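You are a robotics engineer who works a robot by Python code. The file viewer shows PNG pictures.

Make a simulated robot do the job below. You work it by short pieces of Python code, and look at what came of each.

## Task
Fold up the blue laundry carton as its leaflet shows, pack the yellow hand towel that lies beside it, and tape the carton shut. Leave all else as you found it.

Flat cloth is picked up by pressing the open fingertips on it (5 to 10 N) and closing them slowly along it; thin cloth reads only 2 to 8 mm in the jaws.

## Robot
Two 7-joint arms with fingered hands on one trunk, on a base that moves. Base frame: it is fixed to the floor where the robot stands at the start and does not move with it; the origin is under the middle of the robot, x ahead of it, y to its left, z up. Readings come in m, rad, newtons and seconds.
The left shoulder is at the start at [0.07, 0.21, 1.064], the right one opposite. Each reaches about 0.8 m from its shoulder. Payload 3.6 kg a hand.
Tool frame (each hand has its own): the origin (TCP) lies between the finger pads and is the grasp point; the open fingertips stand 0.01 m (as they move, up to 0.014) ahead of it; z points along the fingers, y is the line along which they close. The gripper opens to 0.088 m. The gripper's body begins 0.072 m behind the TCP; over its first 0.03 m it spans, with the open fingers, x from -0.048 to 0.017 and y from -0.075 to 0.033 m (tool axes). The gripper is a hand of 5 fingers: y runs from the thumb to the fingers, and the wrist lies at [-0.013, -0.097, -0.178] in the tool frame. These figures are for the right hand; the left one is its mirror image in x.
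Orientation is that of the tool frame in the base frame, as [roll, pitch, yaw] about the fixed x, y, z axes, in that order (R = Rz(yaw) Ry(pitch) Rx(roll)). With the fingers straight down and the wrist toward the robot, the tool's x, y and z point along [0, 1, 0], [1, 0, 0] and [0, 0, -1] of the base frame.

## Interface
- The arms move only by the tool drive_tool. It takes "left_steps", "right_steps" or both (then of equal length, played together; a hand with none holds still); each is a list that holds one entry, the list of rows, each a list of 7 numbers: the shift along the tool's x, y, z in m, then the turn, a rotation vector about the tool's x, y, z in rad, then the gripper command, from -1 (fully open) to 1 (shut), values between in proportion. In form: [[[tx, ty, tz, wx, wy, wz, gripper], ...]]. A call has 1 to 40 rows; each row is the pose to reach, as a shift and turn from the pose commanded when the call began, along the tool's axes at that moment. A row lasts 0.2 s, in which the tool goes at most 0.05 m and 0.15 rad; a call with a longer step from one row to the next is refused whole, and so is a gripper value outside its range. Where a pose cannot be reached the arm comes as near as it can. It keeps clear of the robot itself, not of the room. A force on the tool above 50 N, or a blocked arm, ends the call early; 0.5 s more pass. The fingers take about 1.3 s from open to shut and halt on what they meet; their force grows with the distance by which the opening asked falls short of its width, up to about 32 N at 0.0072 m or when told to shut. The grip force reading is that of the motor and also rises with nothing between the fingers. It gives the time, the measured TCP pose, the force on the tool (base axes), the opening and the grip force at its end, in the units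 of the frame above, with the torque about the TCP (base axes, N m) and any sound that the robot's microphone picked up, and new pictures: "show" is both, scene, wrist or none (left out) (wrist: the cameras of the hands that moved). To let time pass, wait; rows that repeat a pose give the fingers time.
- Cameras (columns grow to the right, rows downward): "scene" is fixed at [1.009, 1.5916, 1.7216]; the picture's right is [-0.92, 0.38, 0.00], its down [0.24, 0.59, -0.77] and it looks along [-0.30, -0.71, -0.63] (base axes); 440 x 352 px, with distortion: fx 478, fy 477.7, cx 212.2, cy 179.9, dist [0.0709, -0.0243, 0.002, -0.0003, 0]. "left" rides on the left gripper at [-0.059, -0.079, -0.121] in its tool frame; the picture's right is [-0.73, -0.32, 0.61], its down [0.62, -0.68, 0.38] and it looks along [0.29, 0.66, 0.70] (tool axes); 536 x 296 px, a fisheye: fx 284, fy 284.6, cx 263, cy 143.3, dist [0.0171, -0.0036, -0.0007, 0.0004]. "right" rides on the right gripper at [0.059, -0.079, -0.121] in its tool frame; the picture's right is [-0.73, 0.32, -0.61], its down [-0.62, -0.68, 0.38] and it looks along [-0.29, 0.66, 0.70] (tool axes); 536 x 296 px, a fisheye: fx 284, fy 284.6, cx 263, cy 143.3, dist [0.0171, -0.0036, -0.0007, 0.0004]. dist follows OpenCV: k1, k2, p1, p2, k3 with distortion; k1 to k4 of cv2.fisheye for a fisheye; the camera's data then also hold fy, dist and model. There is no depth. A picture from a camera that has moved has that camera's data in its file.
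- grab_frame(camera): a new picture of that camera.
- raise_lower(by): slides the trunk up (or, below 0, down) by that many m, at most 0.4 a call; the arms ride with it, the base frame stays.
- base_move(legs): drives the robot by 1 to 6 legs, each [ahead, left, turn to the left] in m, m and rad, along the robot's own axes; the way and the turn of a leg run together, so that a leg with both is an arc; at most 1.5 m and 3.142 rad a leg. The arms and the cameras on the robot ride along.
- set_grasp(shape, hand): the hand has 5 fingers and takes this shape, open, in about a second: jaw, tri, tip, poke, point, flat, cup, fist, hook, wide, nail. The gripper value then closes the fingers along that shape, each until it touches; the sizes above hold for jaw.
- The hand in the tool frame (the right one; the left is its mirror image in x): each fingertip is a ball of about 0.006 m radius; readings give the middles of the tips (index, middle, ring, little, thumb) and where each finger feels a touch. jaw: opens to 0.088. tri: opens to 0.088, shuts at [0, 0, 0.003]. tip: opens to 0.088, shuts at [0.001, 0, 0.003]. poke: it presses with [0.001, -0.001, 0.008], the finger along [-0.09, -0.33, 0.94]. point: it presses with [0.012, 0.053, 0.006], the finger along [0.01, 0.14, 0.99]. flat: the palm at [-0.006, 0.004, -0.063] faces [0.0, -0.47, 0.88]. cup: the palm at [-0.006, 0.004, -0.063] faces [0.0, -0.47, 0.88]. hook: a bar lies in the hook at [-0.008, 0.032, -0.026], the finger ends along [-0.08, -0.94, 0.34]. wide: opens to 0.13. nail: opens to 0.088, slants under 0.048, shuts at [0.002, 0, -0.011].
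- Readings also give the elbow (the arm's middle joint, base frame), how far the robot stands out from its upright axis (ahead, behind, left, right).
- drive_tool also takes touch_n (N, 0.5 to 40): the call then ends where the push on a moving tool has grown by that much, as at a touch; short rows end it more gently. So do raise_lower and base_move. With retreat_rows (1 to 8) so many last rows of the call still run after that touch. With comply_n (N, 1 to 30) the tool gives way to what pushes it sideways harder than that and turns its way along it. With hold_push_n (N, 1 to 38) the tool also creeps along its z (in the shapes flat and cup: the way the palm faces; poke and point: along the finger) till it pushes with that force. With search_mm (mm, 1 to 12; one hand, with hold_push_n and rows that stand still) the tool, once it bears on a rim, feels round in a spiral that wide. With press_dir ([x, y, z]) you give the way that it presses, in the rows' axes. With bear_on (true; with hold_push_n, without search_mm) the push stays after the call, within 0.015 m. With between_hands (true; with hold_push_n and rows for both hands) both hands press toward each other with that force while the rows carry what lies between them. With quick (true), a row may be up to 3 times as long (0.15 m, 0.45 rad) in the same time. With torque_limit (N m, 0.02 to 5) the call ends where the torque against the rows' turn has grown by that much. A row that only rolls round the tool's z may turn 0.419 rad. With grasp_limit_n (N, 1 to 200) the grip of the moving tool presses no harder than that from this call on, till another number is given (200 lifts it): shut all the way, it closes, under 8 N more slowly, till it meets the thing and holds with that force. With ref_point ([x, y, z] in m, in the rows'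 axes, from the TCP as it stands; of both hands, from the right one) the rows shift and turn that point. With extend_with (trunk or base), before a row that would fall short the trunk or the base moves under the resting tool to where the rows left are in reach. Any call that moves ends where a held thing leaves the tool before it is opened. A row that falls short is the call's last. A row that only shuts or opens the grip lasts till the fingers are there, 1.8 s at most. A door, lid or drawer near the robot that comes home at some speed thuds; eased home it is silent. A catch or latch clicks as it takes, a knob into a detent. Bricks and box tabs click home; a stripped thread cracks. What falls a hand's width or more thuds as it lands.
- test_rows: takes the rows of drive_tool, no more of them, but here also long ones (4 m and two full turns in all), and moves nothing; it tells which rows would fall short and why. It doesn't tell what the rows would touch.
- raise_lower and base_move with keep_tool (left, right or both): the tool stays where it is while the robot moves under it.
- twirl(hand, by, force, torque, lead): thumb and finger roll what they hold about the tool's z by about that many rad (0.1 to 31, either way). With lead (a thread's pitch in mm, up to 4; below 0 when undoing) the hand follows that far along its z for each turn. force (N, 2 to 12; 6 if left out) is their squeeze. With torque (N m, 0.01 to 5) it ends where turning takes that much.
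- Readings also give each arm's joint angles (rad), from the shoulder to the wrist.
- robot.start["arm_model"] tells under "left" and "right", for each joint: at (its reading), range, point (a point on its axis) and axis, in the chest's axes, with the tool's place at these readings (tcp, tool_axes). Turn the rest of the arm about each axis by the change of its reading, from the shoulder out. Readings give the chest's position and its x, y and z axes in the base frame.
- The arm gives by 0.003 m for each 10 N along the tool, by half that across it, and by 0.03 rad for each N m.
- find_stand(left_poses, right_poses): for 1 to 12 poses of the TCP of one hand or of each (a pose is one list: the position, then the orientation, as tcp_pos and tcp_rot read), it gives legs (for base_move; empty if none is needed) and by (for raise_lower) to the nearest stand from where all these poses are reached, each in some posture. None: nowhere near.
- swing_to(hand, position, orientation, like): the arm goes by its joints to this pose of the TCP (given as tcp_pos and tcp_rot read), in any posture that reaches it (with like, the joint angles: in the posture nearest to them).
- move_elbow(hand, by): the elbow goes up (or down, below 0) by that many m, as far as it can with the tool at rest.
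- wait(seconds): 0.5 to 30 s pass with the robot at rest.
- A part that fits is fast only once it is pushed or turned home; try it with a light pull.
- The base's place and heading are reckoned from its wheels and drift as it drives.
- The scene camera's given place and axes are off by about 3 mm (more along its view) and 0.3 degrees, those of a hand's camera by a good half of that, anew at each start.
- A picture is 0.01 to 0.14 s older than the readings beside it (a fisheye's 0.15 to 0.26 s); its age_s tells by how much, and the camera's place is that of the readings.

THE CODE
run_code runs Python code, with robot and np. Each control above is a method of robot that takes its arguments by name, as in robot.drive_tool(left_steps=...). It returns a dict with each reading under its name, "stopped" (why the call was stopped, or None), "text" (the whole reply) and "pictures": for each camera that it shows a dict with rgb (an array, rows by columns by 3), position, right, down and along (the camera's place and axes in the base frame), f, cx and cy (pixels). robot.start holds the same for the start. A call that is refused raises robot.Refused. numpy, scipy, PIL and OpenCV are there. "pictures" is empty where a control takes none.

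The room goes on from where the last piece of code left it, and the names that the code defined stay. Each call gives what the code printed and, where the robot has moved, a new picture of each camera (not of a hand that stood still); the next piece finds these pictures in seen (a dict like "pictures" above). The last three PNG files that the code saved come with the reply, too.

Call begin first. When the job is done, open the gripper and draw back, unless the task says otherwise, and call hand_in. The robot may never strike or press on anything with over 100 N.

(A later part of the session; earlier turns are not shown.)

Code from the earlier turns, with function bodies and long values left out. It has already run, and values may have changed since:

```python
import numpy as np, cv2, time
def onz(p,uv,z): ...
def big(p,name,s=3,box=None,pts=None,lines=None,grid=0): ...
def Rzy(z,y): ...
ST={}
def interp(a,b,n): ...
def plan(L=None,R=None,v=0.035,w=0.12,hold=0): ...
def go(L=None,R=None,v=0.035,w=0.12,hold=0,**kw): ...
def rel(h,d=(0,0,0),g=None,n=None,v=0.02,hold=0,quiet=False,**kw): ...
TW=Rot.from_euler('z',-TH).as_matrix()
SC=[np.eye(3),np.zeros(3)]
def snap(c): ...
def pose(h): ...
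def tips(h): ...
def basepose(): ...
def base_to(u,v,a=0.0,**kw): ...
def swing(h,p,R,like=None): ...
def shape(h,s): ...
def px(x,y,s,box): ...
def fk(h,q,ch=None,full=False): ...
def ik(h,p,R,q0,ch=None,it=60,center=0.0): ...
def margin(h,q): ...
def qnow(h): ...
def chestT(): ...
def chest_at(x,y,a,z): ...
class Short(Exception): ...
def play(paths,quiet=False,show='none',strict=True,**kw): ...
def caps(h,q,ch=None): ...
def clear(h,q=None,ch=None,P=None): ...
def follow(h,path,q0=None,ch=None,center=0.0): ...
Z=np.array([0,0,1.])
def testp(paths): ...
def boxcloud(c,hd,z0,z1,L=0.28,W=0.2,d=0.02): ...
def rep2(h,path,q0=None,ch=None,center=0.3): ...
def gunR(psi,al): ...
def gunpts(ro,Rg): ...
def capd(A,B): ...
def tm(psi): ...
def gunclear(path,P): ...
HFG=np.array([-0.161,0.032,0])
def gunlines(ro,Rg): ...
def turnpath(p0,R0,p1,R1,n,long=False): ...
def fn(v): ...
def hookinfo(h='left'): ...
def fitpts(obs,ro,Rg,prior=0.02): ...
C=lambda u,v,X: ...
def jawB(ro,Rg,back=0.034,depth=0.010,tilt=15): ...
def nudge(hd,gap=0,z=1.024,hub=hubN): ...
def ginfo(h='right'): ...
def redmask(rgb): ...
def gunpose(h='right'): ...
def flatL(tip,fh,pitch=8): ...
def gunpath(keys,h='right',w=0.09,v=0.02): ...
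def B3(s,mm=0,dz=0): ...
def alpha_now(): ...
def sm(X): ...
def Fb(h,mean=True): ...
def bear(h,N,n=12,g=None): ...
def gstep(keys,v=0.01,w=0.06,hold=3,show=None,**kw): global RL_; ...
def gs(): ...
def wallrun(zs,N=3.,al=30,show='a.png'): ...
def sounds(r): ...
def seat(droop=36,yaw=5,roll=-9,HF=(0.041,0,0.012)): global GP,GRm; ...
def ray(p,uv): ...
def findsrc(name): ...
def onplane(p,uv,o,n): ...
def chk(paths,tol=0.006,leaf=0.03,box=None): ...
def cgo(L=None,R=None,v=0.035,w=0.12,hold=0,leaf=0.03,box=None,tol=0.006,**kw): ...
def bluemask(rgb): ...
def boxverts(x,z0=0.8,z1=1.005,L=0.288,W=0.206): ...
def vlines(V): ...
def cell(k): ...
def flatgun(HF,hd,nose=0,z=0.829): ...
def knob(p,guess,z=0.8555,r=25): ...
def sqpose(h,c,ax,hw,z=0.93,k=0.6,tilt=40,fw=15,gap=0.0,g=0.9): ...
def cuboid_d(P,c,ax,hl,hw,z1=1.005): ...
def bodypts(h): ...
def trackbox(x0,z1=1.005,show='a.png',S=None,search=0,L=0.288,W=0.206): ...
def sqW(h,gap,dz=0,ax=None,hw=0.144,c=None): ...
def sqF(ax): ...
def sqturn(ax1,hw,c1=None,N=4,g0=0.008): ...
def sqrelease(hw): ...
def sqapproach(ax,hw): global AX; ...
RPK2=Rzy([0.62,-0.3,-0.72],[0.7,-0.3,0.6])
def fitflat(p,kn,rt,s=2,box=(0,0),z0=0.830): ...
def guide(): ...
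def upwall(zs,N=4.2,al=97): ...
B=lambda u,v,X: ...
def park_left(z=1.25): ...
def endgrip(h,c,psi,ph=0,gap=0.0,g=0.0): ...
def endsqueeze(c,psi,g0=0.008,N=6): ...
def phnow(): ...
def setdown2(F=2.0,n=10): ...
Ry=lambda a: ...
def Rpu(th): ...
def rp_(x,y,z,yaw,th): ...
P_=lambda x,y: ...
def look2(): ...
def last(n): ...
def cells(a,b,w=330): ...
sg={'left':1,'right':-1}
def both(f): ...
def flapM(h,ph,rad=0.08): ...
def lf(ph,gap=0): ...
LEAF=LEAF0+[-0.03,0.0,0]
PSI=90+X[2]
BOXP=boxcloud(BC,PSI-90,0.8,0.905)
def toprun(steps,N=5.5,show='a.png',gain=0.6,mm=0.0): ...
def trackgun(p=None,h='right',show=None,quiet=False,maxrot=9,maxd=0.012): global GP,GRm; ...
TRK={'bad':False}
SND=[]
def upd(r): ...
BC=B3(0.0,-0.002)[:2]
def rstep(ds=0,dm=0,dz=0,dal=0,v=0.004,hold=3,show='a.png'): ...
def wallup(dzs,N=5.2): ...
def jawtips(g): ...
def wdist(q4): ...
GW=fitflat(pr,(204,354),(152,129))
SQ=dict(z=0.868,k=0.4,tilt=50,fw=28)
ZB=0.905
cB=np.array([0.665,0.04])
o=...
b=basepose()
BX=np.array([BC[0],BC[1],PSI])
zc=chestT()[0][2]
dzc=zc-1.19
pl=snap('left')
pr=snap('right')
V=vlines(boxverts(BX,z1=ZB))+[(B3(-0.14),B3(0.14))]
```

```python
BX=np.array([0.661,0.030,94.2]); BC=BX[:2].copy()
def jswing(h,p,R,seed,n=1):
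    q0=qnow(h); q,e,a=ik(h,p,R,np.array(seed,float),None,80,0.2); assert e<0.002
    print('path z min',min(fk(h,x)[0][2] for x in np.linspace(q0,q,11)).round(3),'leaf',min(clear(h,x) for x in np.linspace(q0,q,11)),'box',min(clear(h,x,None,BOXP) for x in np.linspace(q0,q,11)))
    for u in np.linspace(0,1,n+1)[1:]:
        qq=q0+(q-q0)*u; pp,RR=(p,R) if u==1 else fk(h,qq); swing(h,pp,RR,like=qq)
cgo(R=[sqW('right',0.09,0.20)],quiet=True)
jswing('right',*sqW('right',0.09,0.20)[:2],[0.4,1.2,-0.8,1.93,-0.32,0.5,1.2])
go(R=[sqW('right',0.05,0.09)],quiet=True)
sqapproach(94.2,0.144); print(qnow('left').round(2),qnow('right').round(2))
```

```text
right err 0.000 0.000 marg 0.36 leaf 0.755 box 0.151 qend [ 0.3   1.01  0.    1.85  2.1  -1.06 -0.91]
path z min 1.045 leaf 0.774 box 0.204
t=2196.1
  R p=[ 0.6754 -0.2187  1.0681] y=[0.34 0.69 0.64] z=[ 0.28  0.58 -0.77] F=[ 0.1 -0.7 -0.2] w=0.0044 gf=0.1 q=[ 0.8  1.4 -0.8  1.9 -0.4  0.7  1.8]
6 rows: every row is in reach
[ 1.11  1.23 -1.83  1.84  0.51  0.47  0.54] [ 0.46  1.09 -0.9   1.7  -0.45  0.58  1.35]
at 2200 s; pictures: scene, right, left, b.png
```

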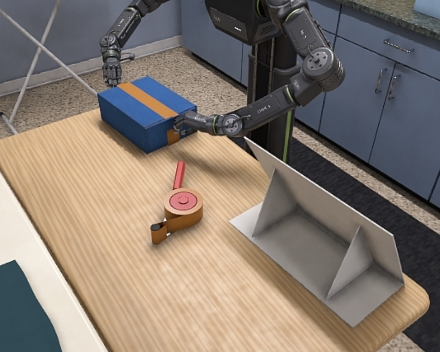

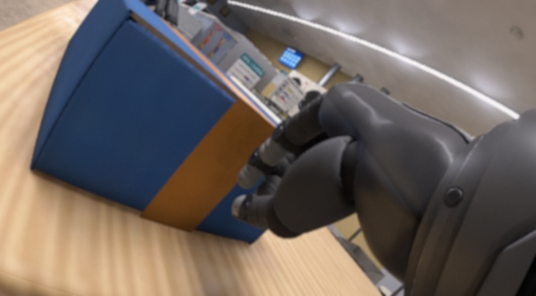

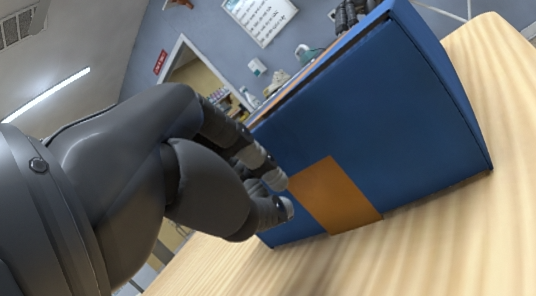

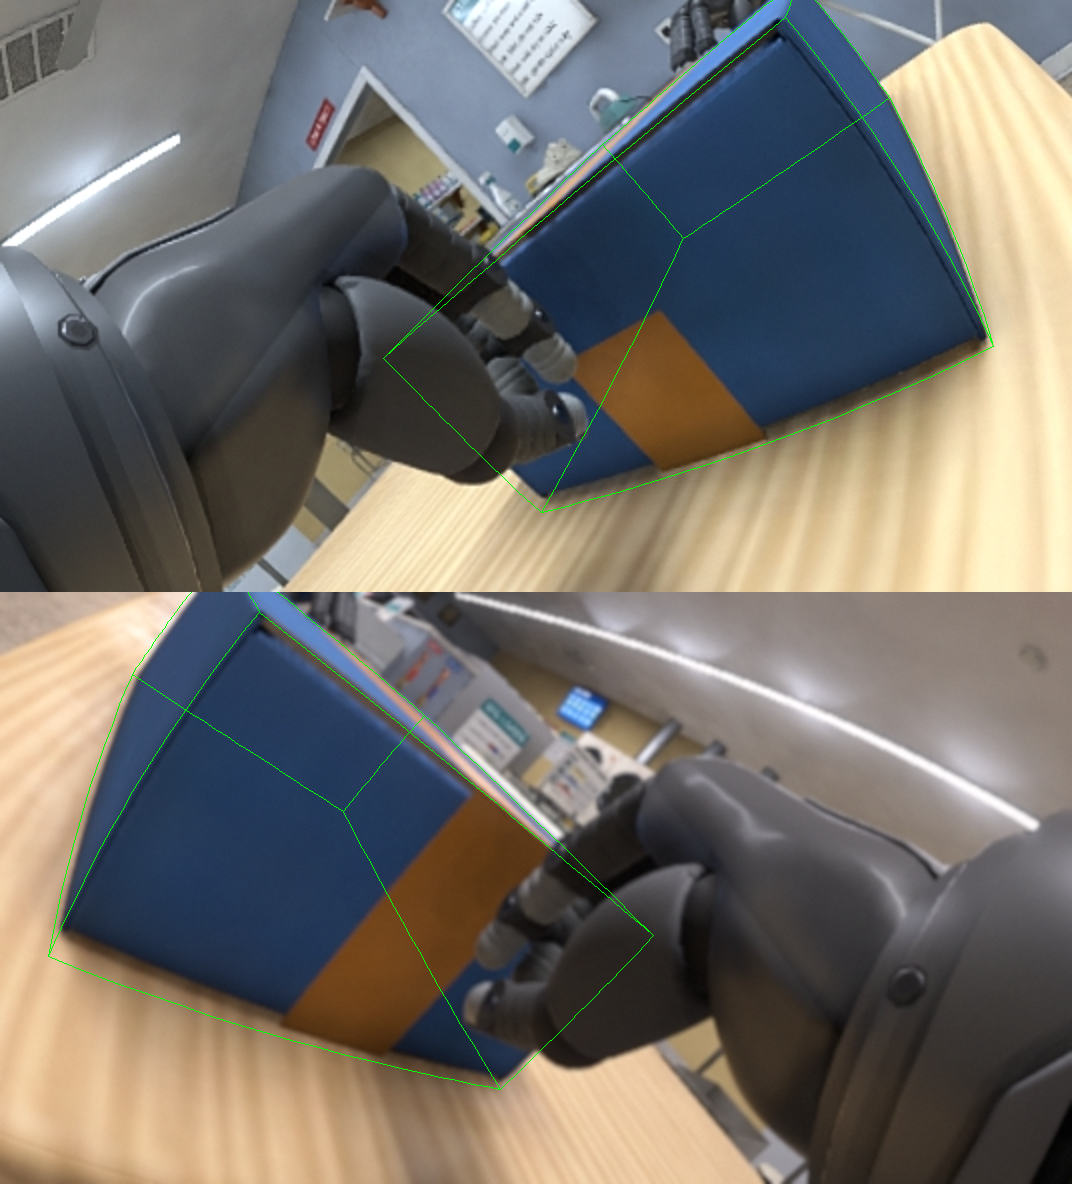

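```python
x=trackbox(BX,z1=ZB,show=None); SC[1]=SC[1]+np.r_[BX[:2]-x[:2],0]; print(SC[1],x[2]-BX[2])
if sqturn(47,0.144,(0.663,0.038),g0=0.010):
    AX=47; sqrelease(0.144)
    x=trackbox(BX,z1=ZB,search=10); print(BX,qnow('left').round(2),qnow('right').round(2))
```

```text
box [ 0.6557  0.028  95.2828  1.2476] med res 0.19 n 134
[-0.0307  0.005   0.    ] 1.0827519388392375
gap -0.002 F 4.0 [[0.646, 0.173, 0.871]] [[0.667, -0.115, 0.874]]
21 rows: every row is in reach
F 5.9 [[0.76, 0.147, 0.884]] [[0.572, -0.074, 0.885]]
box [ 0.6632  0.0388 46.6399  1.5144] med res 0.32 n 132
[ 0.663  0.038 47.   ] [ 1.48  0.74 -1.99  1.14  0.2   0.96  1.14] [-0.33  1.25 -0.39  2.54 -0.38 -0.26  1.2 ]
at 2215 s; pictures: scene, right, left, a.png
```

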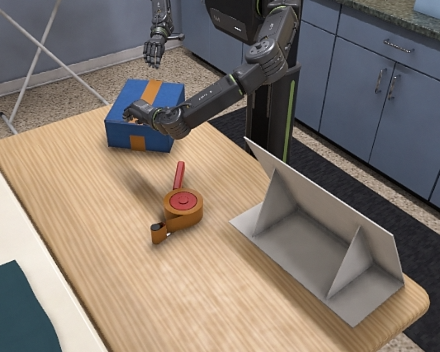

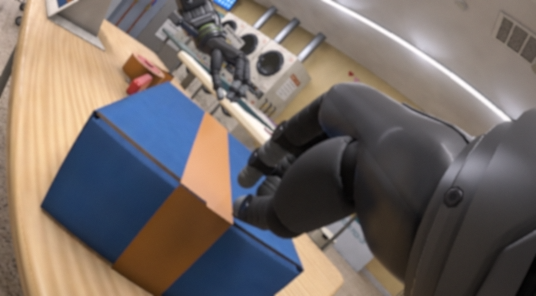

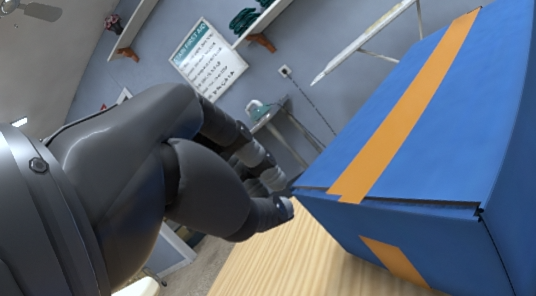

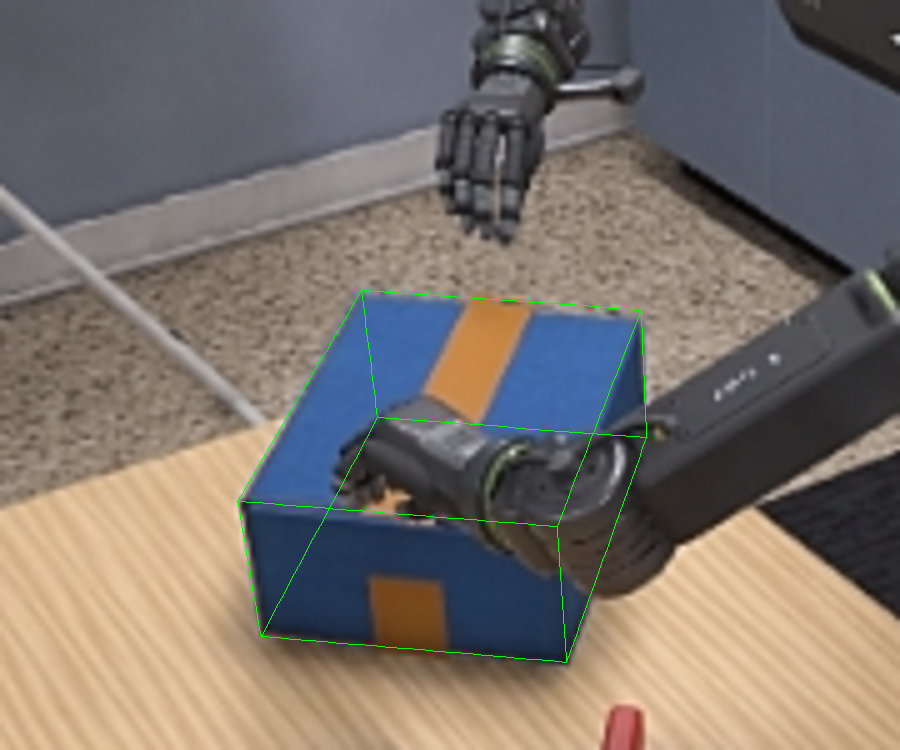

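```python
BX[2]=45.6
sqapproach(134,0.103); print(qnow('left').round(2),qnow('right').round(2))
```

```text
13 rows: every row is in reach
[-0.25  0.96 -0.52  2.28  0.02 -0.14  0.59] [ 1.14  0.68 -1.63  1.13 -0.08  0.87  1.15]
at 2219 s; pictures: scene, right, left, b.png
```

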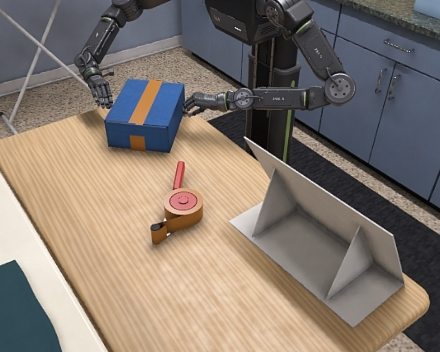

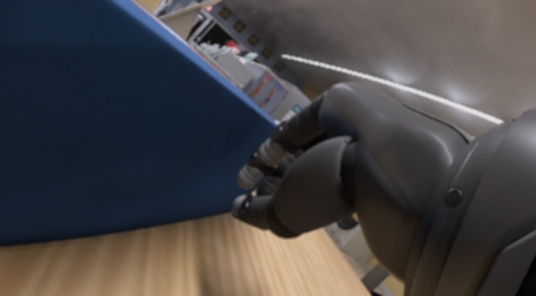

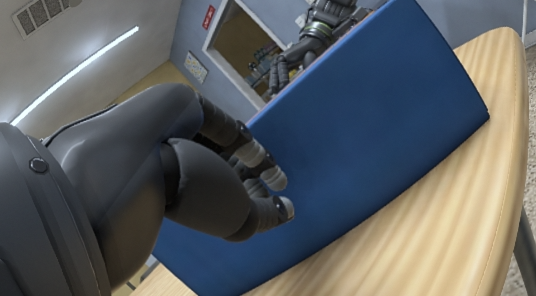

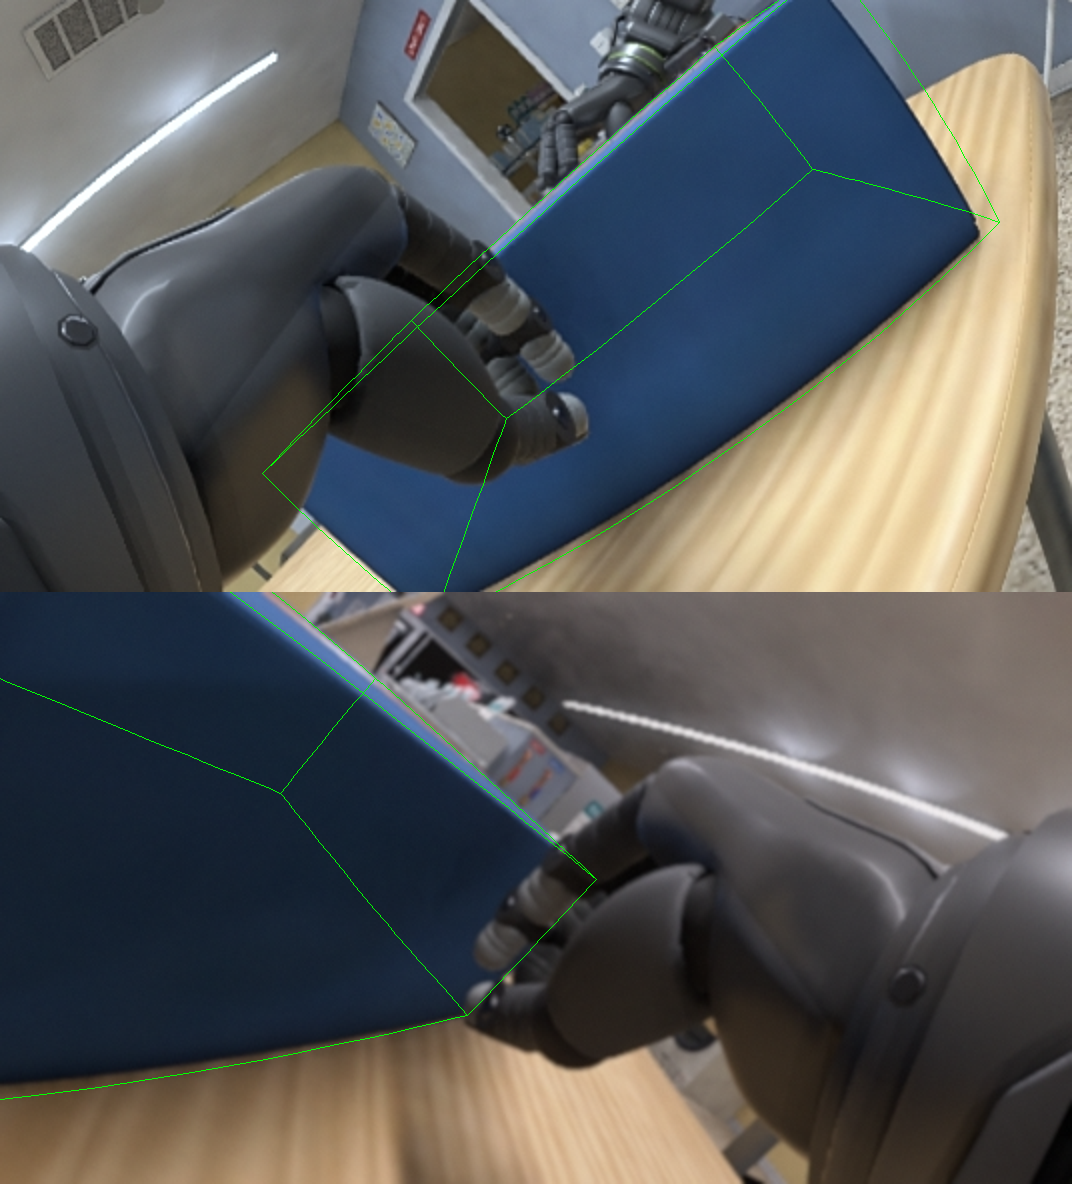

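```python
if sqturn(45,0.103,(0.665,0.038),g0=0.010):
    AX=45; sqrelease(0.103)
    x=trackbox(BX,z1=ZB,search=10); print(BX,qnow('left').round(2),qnow('right').round(2),SND[-1])
```

```text
gap 0.0 F 5.7 [[0.597, 0.116, 0.885]] [[0.735, -0.039, 0.885]]
38 rows: every row is in reach
F 7.3 [[0.741, 0.112, 0.873]] [[0.599, -0.043, 0.885]]
box [  0.6674   0.0421 -48.4636   1.0879] med res 0.14 n 166
[  0.665   0.038 -43.4  ] [ 1.3   0.8  -1.66  1.3  -0.12  0.84  1.31] [-0.07  1.05 -0.57  2.49  0.03 -0.39  0.73] (2121.0, 'heard: snap')
at 2237 s; pictures: scene, right, left, a.png
```

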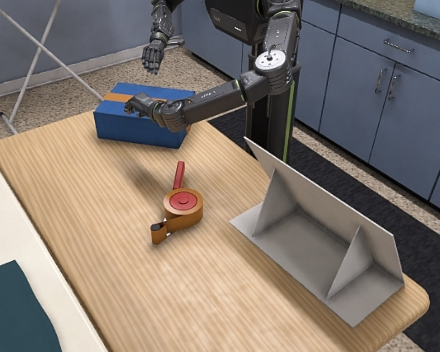

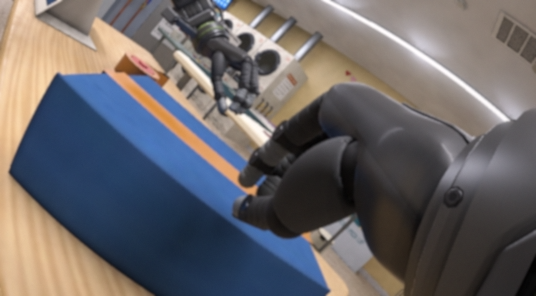

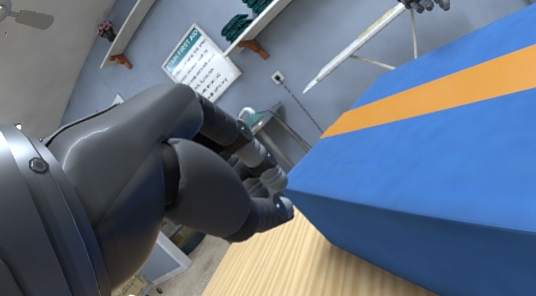

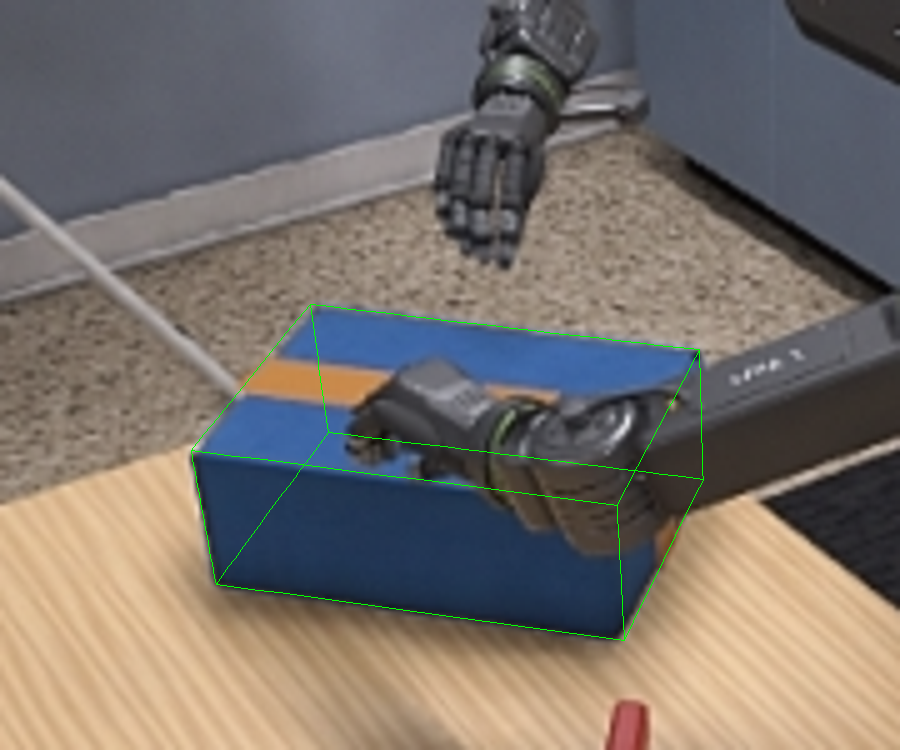

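```python
BX[:]=[0.667,0.041,130.6]
sqapproach(130.6,0.144)
if sqturn(97,0.144,(0.662,0.030),g0=0.010):
    AX=97
    go(L=[sqW('left',0.03,0,AX)],R=[sqW('right',0.03,0,AX)],v=0.008,quiet=True)
    go(L=[sqW('left',0.06,0.12,AX)],R=[sqW('right',0.06,0.12,AX)],quiet=True)
    x=trackbox(BX,z1=ZB,search=10,show='c.png'); pl=snap('left'); pr=snap('right')
    BX[:]=[x[0],x[1],x[2]-1.0]; BC=BX[:2].copy(); PSI=float(BX[2]); V=vlines(boxverts(BX,z1=ZB))+[(B3(-0.14),B3(0.14))]
    big(pl,'a.png',3,box=(200,0,536,296),lines=V,grid=20); big(pr,'b.png',3,box=(0,0,336,296),lines=V,grid=20)
```

```text
13 rows: every row is in reach
gap 0.0 F 2.7 [[0.581, 0.155, 0.884]] [[0.763, -0.068, 0.872]]
16 rows: every row is in reach
F 4.8 [[0.641, 0.173, 0.873]] [[0.676, -0.113, 0.873]]
box [ 0.661   0.0329 96.4755  1.2877] med res 0.27 n 155
at 2255 s; pictures: scene, right, left, c.png, a.png, b.png
```

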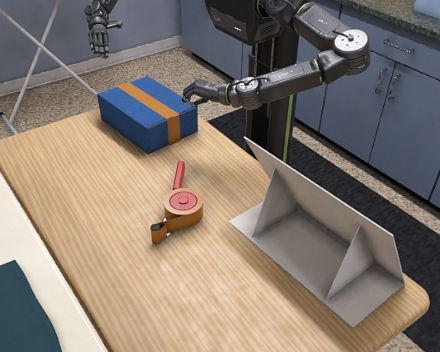

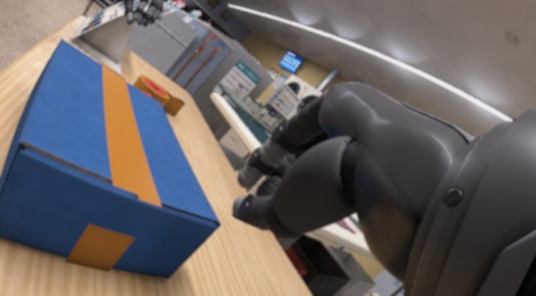

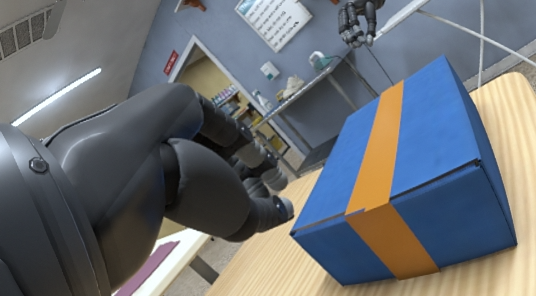

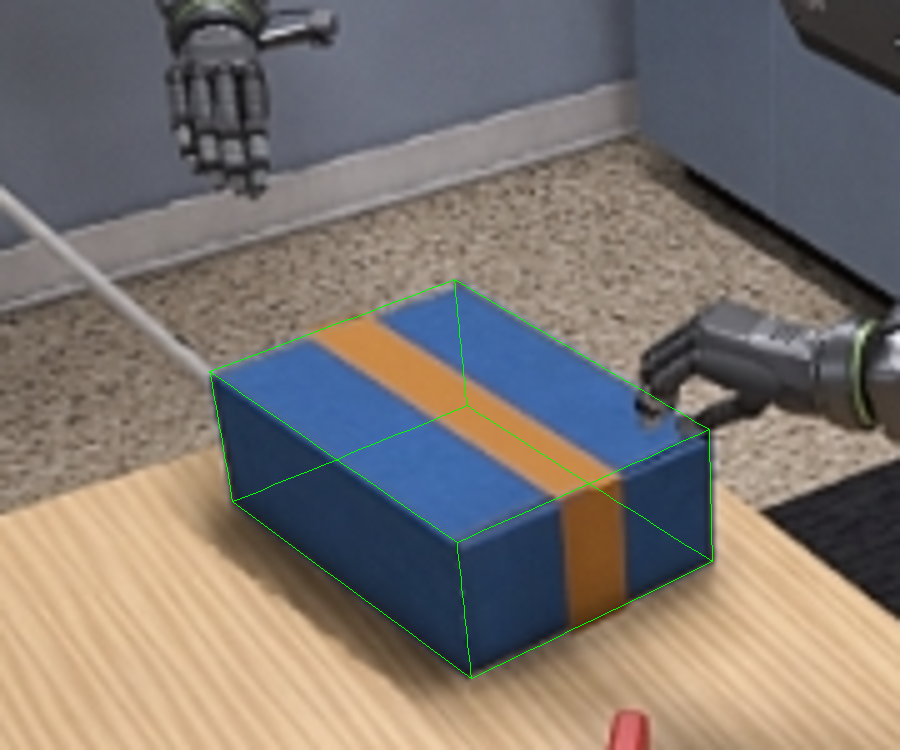

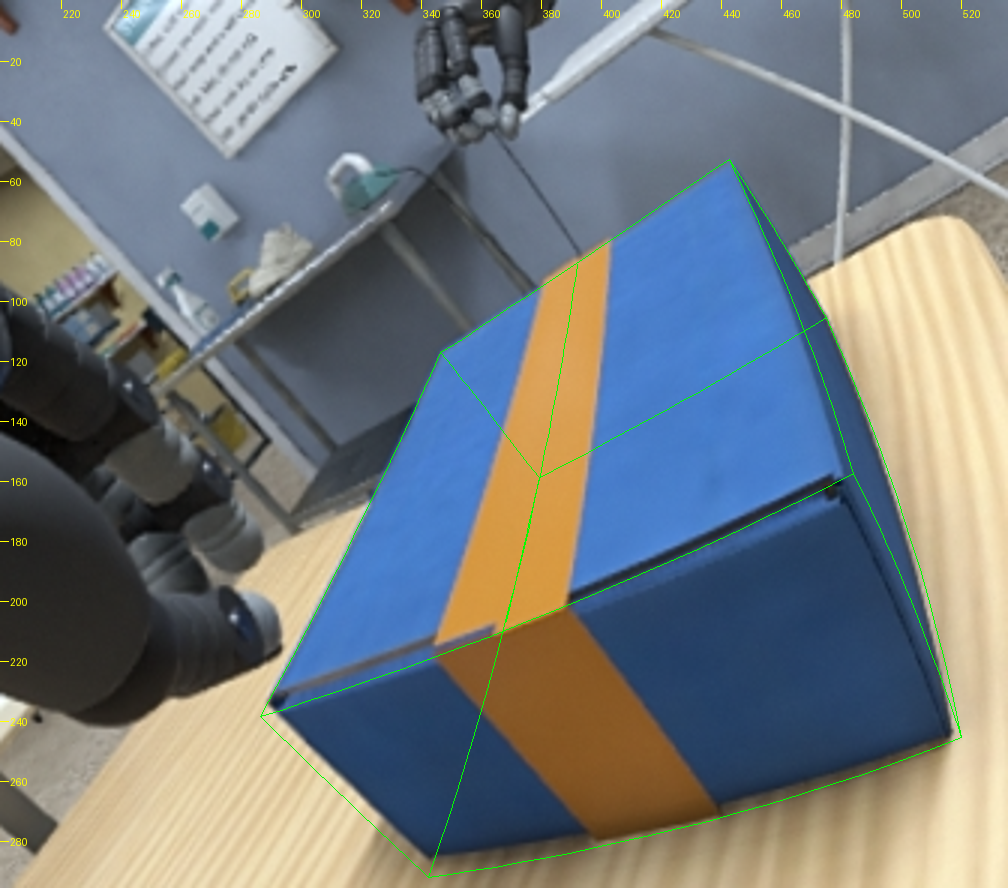

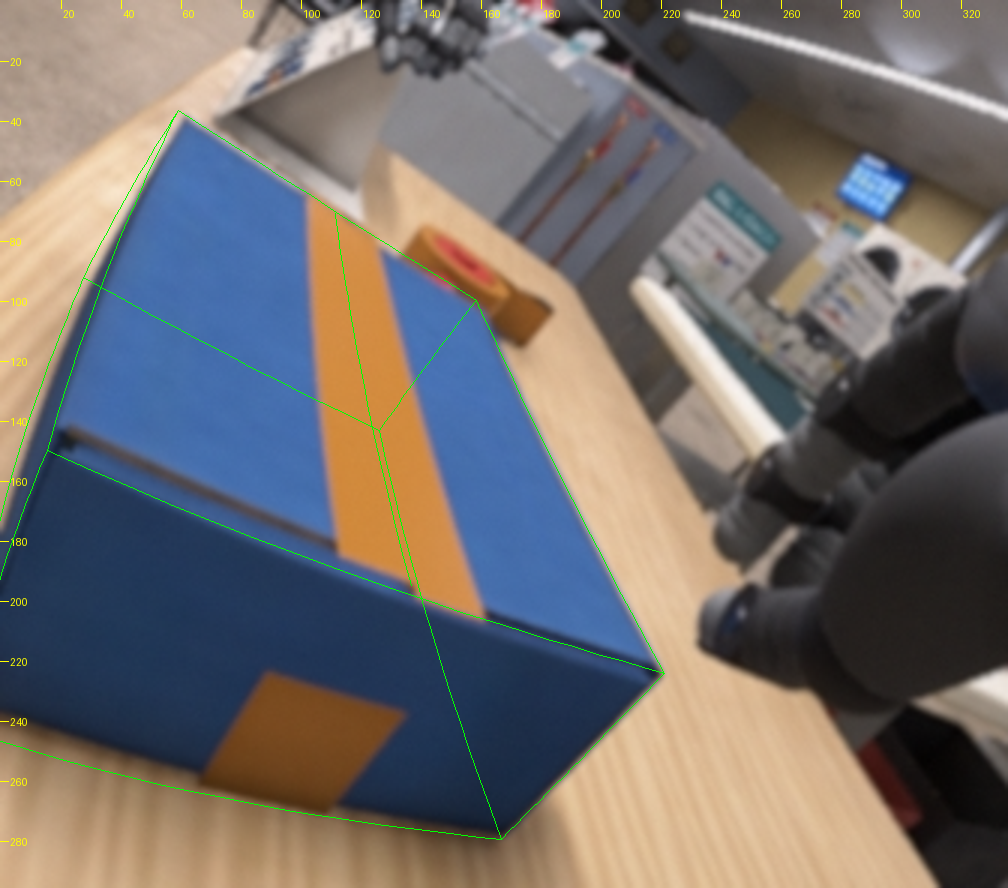

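```python
BX[:]=[0.661,0.031,95.5]; BC=BX[:2].copy(); PSI=95.5; BOXP=boxcloud(BC,PSI-90,0.8,0.905)
r=upd(robot.raise_lower(by=float(1.34-chestT()[0][2])))
b=basepose()
pl=plan(L=[(np.array([b[0]+0.56,b[1]+0.27,1.23]),RPK2,-1)],R=[(np.array([b[0]+0.56,b[1]-0.17,1.14]),Rzy([0.3,0.4,-0.86],[0.9,0,0.3]),-0.3)])
rep2('left',pl['left']); rep2('right',pl['right'])
if not testp(pl): raise Short('x')
play(pl,quiet=True); print(qnow('left').round(2),qnow('right').round(2))
ch=chest_at(0.18,0.55,0,1.34); print(clear('left',None,ch),clear('right',None,ch))
roN,RgN=GW; pG,RG=jawB(roN,RgN,back=0.033,depth=0.008,tilt=15)
pl=plan(R=[(pose('right')[0],None)]); P=[(pose('right')[0]+[0.01,0.52,0],pose('right')[1],0)]; P=P+interp(P[0],(pG+0.2*Z,RG,0),8)+interp((pG+0.2*Z,RG,0),(pG,RG,0),6); o=rep2('right',P,None,ch)
```

```text
left err 0.000 0.000 marg 0.36 leaf 0.215 box 0.267 qend [ 0.58  1.48 -0.69  2.15  0.33 -0.24  1.16]
right err 0.000 0.001 marg 0.36 leaf 0.715 box 0.243 qend [ 0.92  1.11 -1.07  2.16  0.54 -0.8   1.33]
9 rows: every row is in reach
[ 1.5   1.52 -1.66  2.16 -0.07 -0.22  1.59] [ 1.37  1.16 -1.61  2.16  0.42 -0.7   1.61]
0.185 0.221
right err 0.000 0.000 marg 0.13 leaf 0.094 box 0.152 qend [ 0.57  0.27 -0.91  1.04 -0.06 -0.97  1.69]
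at 2260 s; pictures: scene, right, left
```

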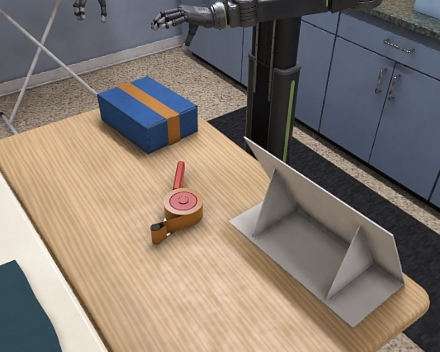

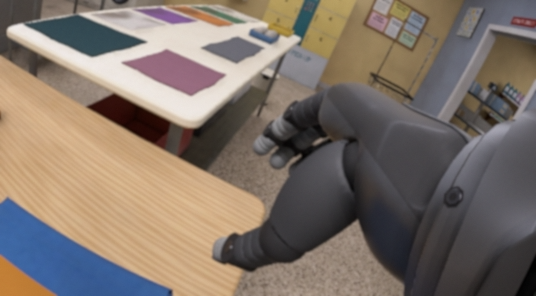

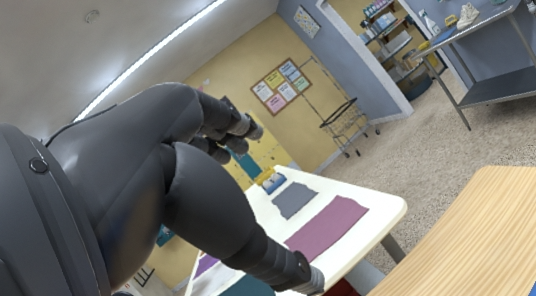

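```python
base_to(0.175,0.55,0)
pl=plan(R=[(pG+[0,0,0.20],RG,-0.3),(pG+[0,0,0.10],RG,-0.3)]); chk(pl,box=0.03)
if testp(pl): play(pl)
pr=snap('right'); big(pr,'a.png',2,lines=gunlines(roN,RgN),grid=20)
```

```text
t=2265.8
  L p=[0.7286 0.8255 1.2308] y=[ 0.66 -0.28  0.7 ] z=[ 0.63 -0.3  -0.72] F=[-0.7 -0.4 -0.4] w=0.0808 gf=0.1 q=[ 1.5  1.5 -1.7  2.2 -0.1 -0.2  1.6]
  R p=[0.7307 0.3833 1.1432] y=[ 0.94 -0.    0.33] z=[ 0.31  0.4  -0.86] F=[-0.2 -0.5  0.1] w=0.0577 gf=0.0 q=[ 1.4  1.2 -1.6  2.2  0.4 -0.7  1.6]
base [ 0.1691  0.5533 -0.002 ]
right err 0.000 0.000 marg 0.11 leaf 0.094 box 0.159 qend [ 0.92  0.57 -1.4   1.49  0.3  -1.23  1.96]
10 rows: every row is in reach
t=2269.5
  R p=[0.7778 0.3944 0.9232] y=[ 0.75 -0.66  0.  ] z=[ 0.17  0.2  -0.97] F=[0.1 0.2 0.4] w=0.0578 gf=0.0 q=[ 1.1  0.6 -1.7  1.5  0.4 -1.2  2.1]
at 2270 s; pictures: scene, right, left, a.png
```

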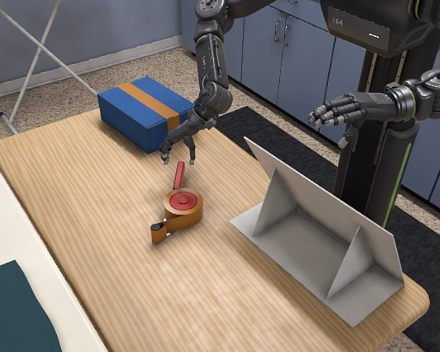

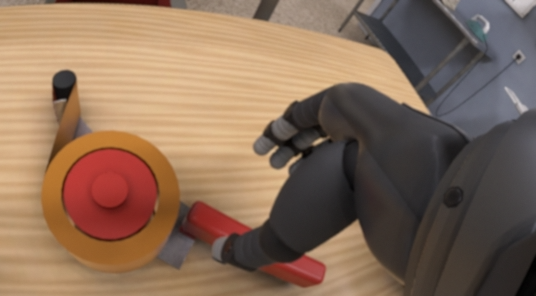

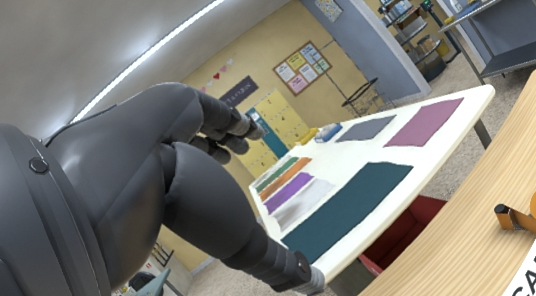

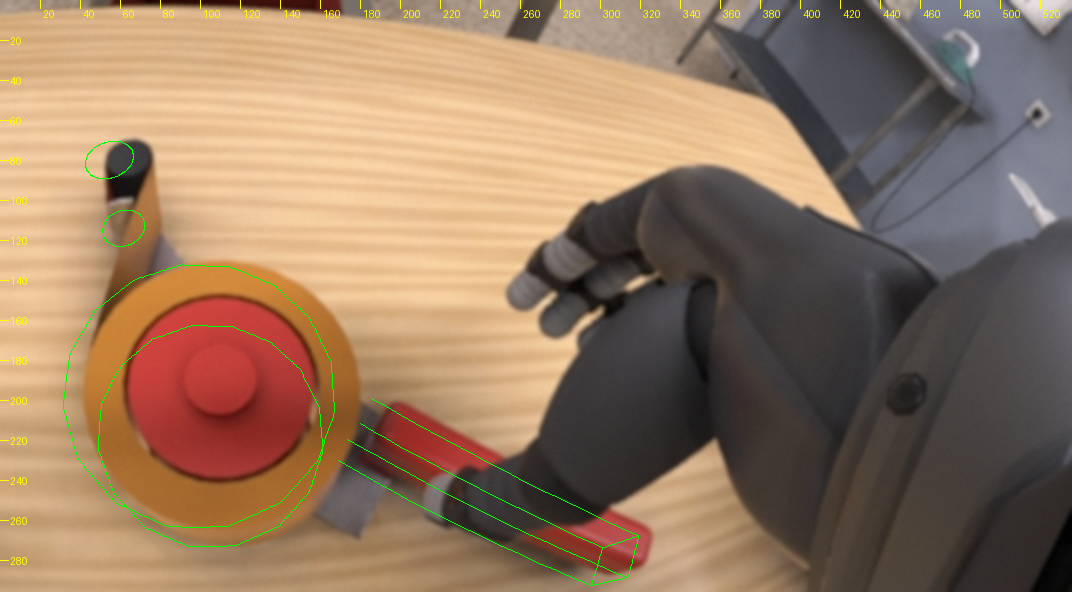

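```python
roN,RgN=fitflat(pr,(220,380),(129,157))
for xy in[(397,403),(650,530)]: print(RgN.T@(onz(pr,px(*xy,2,(0,0)),0.8455)-roN))
pG,RG=jawB(roN,RgN,back=0.033,depth=0.008,tilt=15); print(pG,(pG+np.array(ST['right_fingertips'])@RG.T)[:,2])
go(R=[(pG+[0,0,0.05],RG,-0.3)],v=0.02,quiet=True); go(R=[(pG,RG,-0.3)],v=0.006,hold=1); print(tips('right'))
pr=snap('right'); big(pr,'a.png',2,lines=gunlines(roN,RgN))
```

```text
len 0.1207 (0.1195) hd 48.1 roller [0.9314 0.5091 0.83  ] HF [0.8001 0.4105 0.83  ]
[-0.1633  0.023   0.0155]
[-0.2863  0.0207  0.0155]
[0.7781 0.386  0.822 ] [0.8193 0.8161 0.8154 0.8227 0.8198]
t=2274.9
  R p=[0.7798 0.3861 0.8223] y=[ 0.74 -0.67 -0.  ] z=[ 0.17  0.19 -0.97] F=[0.1 0.4 0.5] w=0.0578 gf=0.0 q=[ 0.9  0.4 -1.7  1.1  0.3 -1.   2.2]
[[0.8104 0.3669 0.8196]
 [0.7998 0.3579 0.8165]
 [0.7908 0.3458 0.8159]
 [0.7814 0.3356 0.8232]
 [0.7535 0.4104 0.8201]]
at 2275 s; pictures: scene, right, a.png
```

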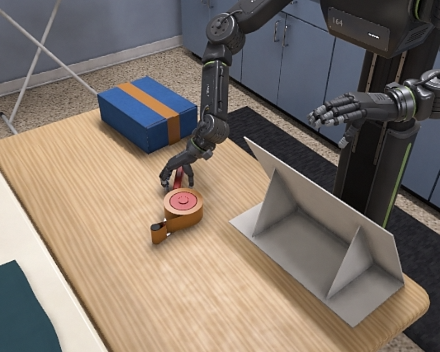

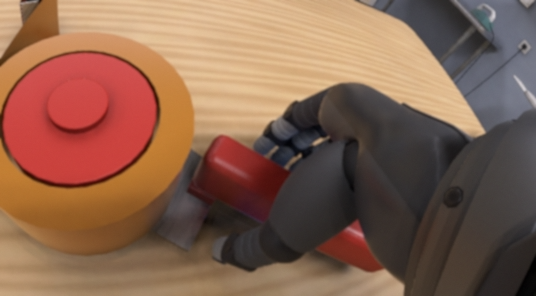

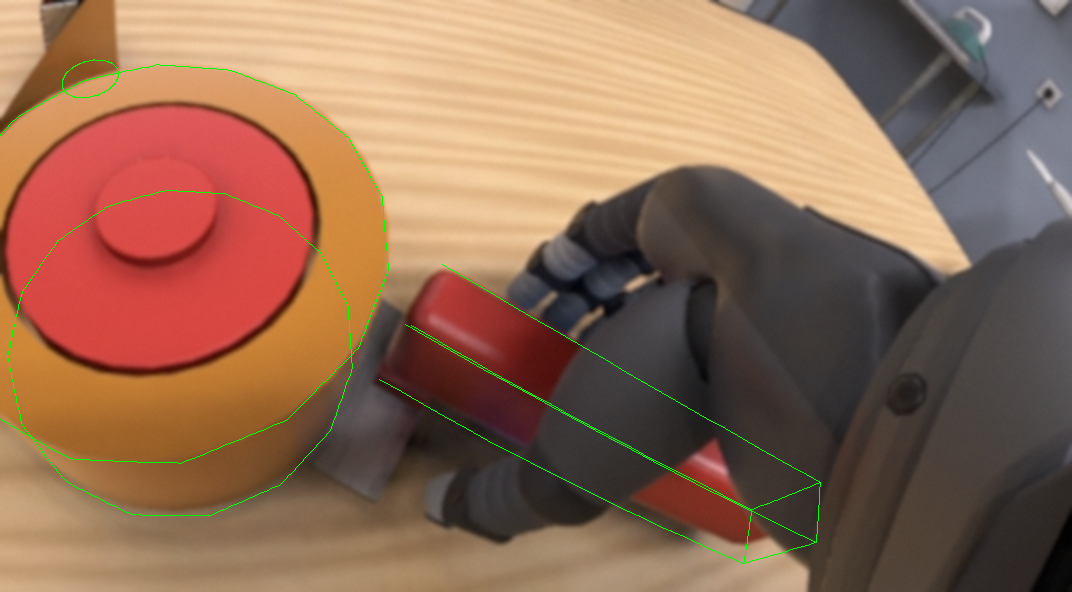

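```python
rel('right',g=1,hold=3,grasp_limit_n=200,quiet=True); ginfo()
p,R=pose('right'); GP=R.T@(roN-p); GRm=R.T@RgN; ok=False
for k in range(8):
    rel('right',(0,0,0.015),v=0.004,hold=3,quiet=True); o,R=trackgun(maxrot=12); print('    low %.3f'%gunpts(o,R)[:,2].min(),(TW@np.array(ST['right_mean force'])).round(1),ST['right_width'])
    if TRK['bad'] or (GP+GRm@HFG)[0]>0.052: break
    if k>=3 and gunpts(o,R)[:,2].min()>0.812: ok=True; break
if ok:
    ro,Rg=gunpose(); path=gunpath([(ro+[0,0,0.02],Rg),(np.array([0.84,0.41,0.90]),gunR(85,100))]); print(len(path),gunclear(path,BOXP),gunclear(path,LEAF)); chk({'right':path},box=0.03)
    if testp({'right':path}):
        for a in range(0,len(path),7):
            play({'right':path[a:a+7]},quiet=True); o,R=trackgun(show='a.png'); print('   low %.3f'%gunpts(o,R)[:,2].min(),ST['right_width'])
            if TRK['bad'] or (GP+GRm@HFG)[0]>0.052 or gunpts(o,R)[:,2].min()<0.815: break
ginfo(); print(qnow('right').round(2))
```

```text
w 0.0144 gf 31.8 F [-0.6 -0.1  0.2] M [-0.04 -0.07  0.12] 
  touch [[0.0039, 0.0098, 0.0024], [-0.0089, 0.0087, 0.0022], [-0.0232, 0.0077, -0.0001], None, [0.0005, -0.0134, 0.0015]] 
  tips [[0.0046, 0.0117, 0.0036], [-0.0088, 0.0119, 0.002], [-0.023, 0.0124, 0.0002], [-0.0359, 0.0323, -0.0106], [0.0001, -0.016, 0.0018]]
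  trk 0.0004/16 hand: droop 19.1 yaw 2.4 roll -1.8 HF [0.034 0.    0.004] | roller s 0.4430 m 0.3209 z -0.0745 alpha 172.8 skew 4.6 lean 84.9
    low 0.800 [-0.3  0.6 -3. ] 0.0137
  trk 0.0003/17 hand: droop 23.5 yaw 3.0 roll -1.2 HF [ 0.033 -0.     0.005] | roller s 0.4409 m 0.3200 z -0.0746 alpha 165.7 skew 7.2 lean 80.6
    low 0.800 [-0.   0.  -3.2] 0.0136
  trk 0.0003/19 hand: droop 28.1 yaw 3.0 roll -0.7 HF [ 0.031 -0.001  0.007] | roller s 0.4386 m 0.3177 z -0.0739 alpha 158.9 skew 9.9 lean 76.1
    low 0.801 [-0.1 -0.2 -3.2] 0.0128
  trk 0.0004/21 hand: droop 33.7 yaw 2.5 roll -2.5 HF [0.031 0.    0.01 ] | roller s 0.4377 m 0.3123 z -0.0738 alpha 152.0 skew 15.1 lean 70.7
    low 0.802 [-0.1  0.4 -3. ] 0.0128
  trk 0.0003/23 hand: droop 38.6 yaw -0.0 roll -4.6 HF [ 0.03  -0.003  0.014] | roller s 0.4412 m 0.3042 z -0.0760 alpha 146.9 skew 19.8 lean 65.6
    low 0.800 [ 0.2 -0.3 -3.2] 0.0129
  trk 0.0004/24 hand: droop 40.3 yaw 0.4 roll -3.9 HF [ 0.029 -0.001  0.013] | roller s 0.4384 m 0.3023 z -0.0660 alpha 144.3 skew 20.5 lean 63.8
    low 0.811 [ 0.   0.  -3.8] 0.0128
  trk 0.0004/23 hand: droop 41.8 yaw 3.7 roll -0.6 HF [0.03  0.001 0.015] | roller s 0.4270 m 0.3086 z -0.0556 alpha 140.9 skew 18.7 lean 63.0
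    low 0.822 [ 0.1 -0.  -4.1] 0.0128
28 0.129 0.117
right err 0.000 0.000 marg 0.14 leaf 0.104 box 0.146 qend [ 0.84  0.86 -0.91  1.52  1.51 -0.56 -1.45]
28 rows: every row is in reach
  trk 0.0004/24 hand: droop 41.4 yaw 2.6 roll -2.7 HF [ 0.03  -0.     0.013] | roller s 0.4176 m 0.2885 z -0.0294 alpha 141.3 skew 37.2 lean 52.7
   low 0.846 0.0125
  trk 0.0005/14 hand: droop 41.7 yaw 2.7 roll -3.2 HF [0.03  0.    0.014] | roller s 0.3968 m 0.2594 z -0.0201 alpha 131.8 skew 48.3 lean 32.1
   low 0.860 0.0124
  trk 0.0003/24 hand: droop 40.9 yaw 2.8 roll -2.5 HF [ 0.03  -0.001  0.016] | roller s 0.3788 m 0.2353 z -0.0153 alpha 117.5 skew 34.7 lean 14.2
   low 0.874 0.0124
  trk 0.0003/23 hand: droop 41.1 yaw 3.7 roll -0.5 HF [ 0.03  -0.001  0.012] | roller s 0.3571 m 0.2091 z -0.0044 alpha 99.8 skew 10.2 lean 0.7
   low 0.897 0.0125
 w 0.0125 gf 31.9 F [ 0.   0.2 -4.2] M [ 0.   -0.04  0.  ] 
  touch [[0.0042, 0.0097, 0.0033], [-0.0096, 0.0088, 0.0024], [-0.0213, 0.0077, -0.0049], None, [0.0003, -0.0124, 0.0019]] 
  tips [[0.0045, 0.0126, 0.0026], [-0.0094, 0.0119, 0.0017], [-0.0241, 0.0071, 0.0004], [-0.0357, 0.0304, -0.01], [-0.0003, -0.0154, 0.0023]]
[ 1.56  0.92 -1.98  1.53 -0.43  0.12  0.95]
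at 2303 s; pictures: scene, right, a.png
```

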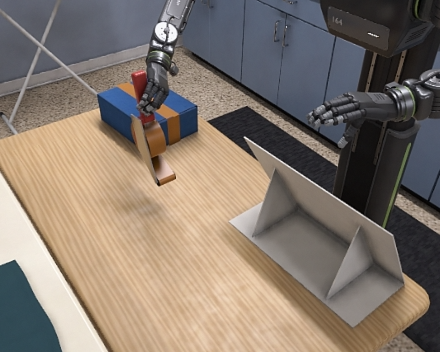

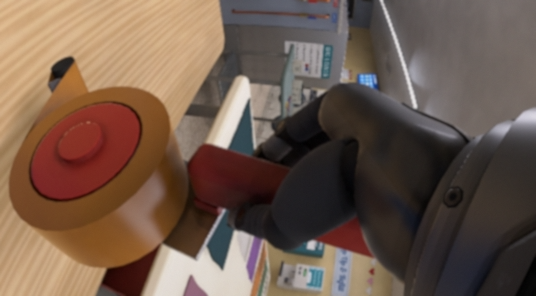

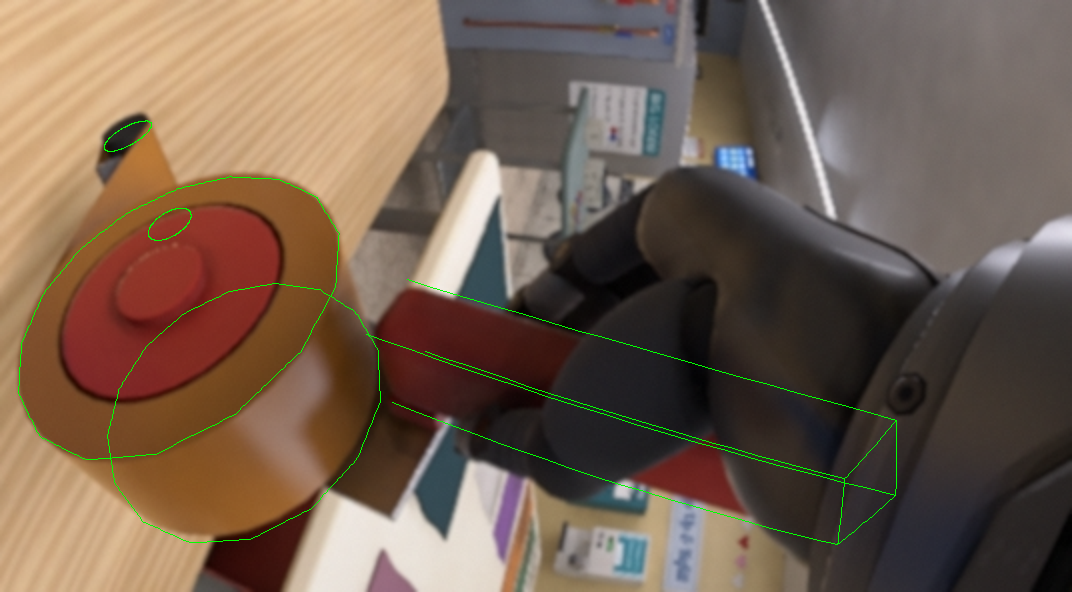

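```python
play(chk({'right':gunpath([(np.array([0.79,0.37,1.06]),gunR(PSI,100))],v=0.02)}),quiet=True); trackgun()
base_to(0.14,0.12,0); trackgun()
base_to(0.14,-0.03,0,keep_tool='right'); trackgun(); print(gs(),qnow('right').round(2),qnow('left').round(2))
shape('left','flat'); FH=-38
pL,RL=flatL(B3(0.13,0.0,0.24),FH); pa=plan(L=[(pL,RL,-1)]); o=rep2('left',pa['left']); print(min(capd(caps('left',x[0]),caps('right',qnow('right'))) for x in o))
path=gunpath([(B3(-0.22,0.0,0.15),gunR(PSI,105))],v=0.02); rep2('right',path); testp({'right':path})
```

```text
right err 0.000 0.000 marg 0.66 leaf 0.230 box 0.225 qend [ 1.33  1.13 -1.19  1.65 -1.09  0.76  1.5 ]
  trk 0.0004/23 hand: droop 41.5 yaw 4.7 roll -0.1 HF [0.031 0.    0.011] | roller s 0.3289 m 0.1606 z 0.1574 alpha 101.2 skew 0.8 lean 0.0
t=2310.3
  L p=[0.7013 0.3867 1.2322] y=[ 0.66 -0.28  0.7 ] z=[ 0.63 -0.3  -0.72] F=[ 0.1 -0.2  0.5] w=0.0808 gf=0.0 q=[ 1.5  1.5 -1.6  2.2 -0.1 -0.2  1.6]
  R p=[ 0.7794 -0.1282  1.2439] y=[-0.08  0.99  0.11] z=[ 0.74  0.13 -0.66] F=[ 0.5 -0.1 -4. ] w=0.0123 gf=32.0 q=[ 2.   1.1 -2.   1.6 -0.6  0.5  1.2]
  right_touch: [[0.005, 0.0089, 0.0037], [-0.0089, 0.0082, 0.0037], [-0.0221, 0.0088, -0.0049], -, [0.0006, -0.013, 0.0014]]
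base [ 0.1421  0.1177 -0.004 ]
  trk 0.0005/23 hand: droop 39.3 yaw 2.2 roll -2.3 HF [0.032 0.    0.014] | roller s -0.1098 m 0.0861 z 0.1518 alpha 98.6 skew -1.6 lean 1.7
t=2314.1
  L p=[0.7001 0.2379 1.2311] y=[ 0.66 -0.28  0.7 ] z=[ 0.63 -0.3  -0.72] F=[ 0.4 -0.3 -0.1] w=0.0808 gf=0.0 q=[ 1.5  1.5 -1.6  2.2 -0.1 -0.2  1.6]
  R p=[ 0.7778 -0.1274  1.2443] y=[-0.08  0.99  0.11] z=[ 0.74  0.13 -0.66] F=[ 0.3  0.3 -3.5] w=0.0127 gf=32.5 q=[ 2.1  0.7 -2.3  1.8 -0.7  0.1  1.5]
  right_touch: [[0.0033, 0.0103, 0.0044], [-0.0086, 0.0081, 0.003], [-0.0215, 0.0078, -0.0051], -, [0.0014, -0.012, 0.0023]]
base [ 0.1417 -0.0296 -0.003 ]
  trk 0.0004/23 hand: droop 40.7 yaw 5.6 roll 1.9 HF [0.032 0.002 0.016] | roller s -0.0982 m 0.0924 z 0.1547 alpha 101.9 skew 2.7 lean 1.0
[-0.0982, 0.0924, 0.1547] [ 2.12  0.74 -2.26  1.77 -0.67  0.14  1.55] [ 1.48  1.52 -1.64  2.17 -0.09 -0.23  1.61]
left err 0.000 0.000 marg 0.16 leaf 0.316 box 0.208 qend [ 0.62  1.58 -1.05  2.36  0.72 -0.3   0.6 ]
0.2986618447325776
right err 0.000 0.000 marg 0.56 leaf 0.707 box 0.343 qend [ 1.18  1.35 -1.11  1.95 -1.    0.63  1.47]
8 rows: every row is in reach
at 2315 s; pictures: scene, right, left
```

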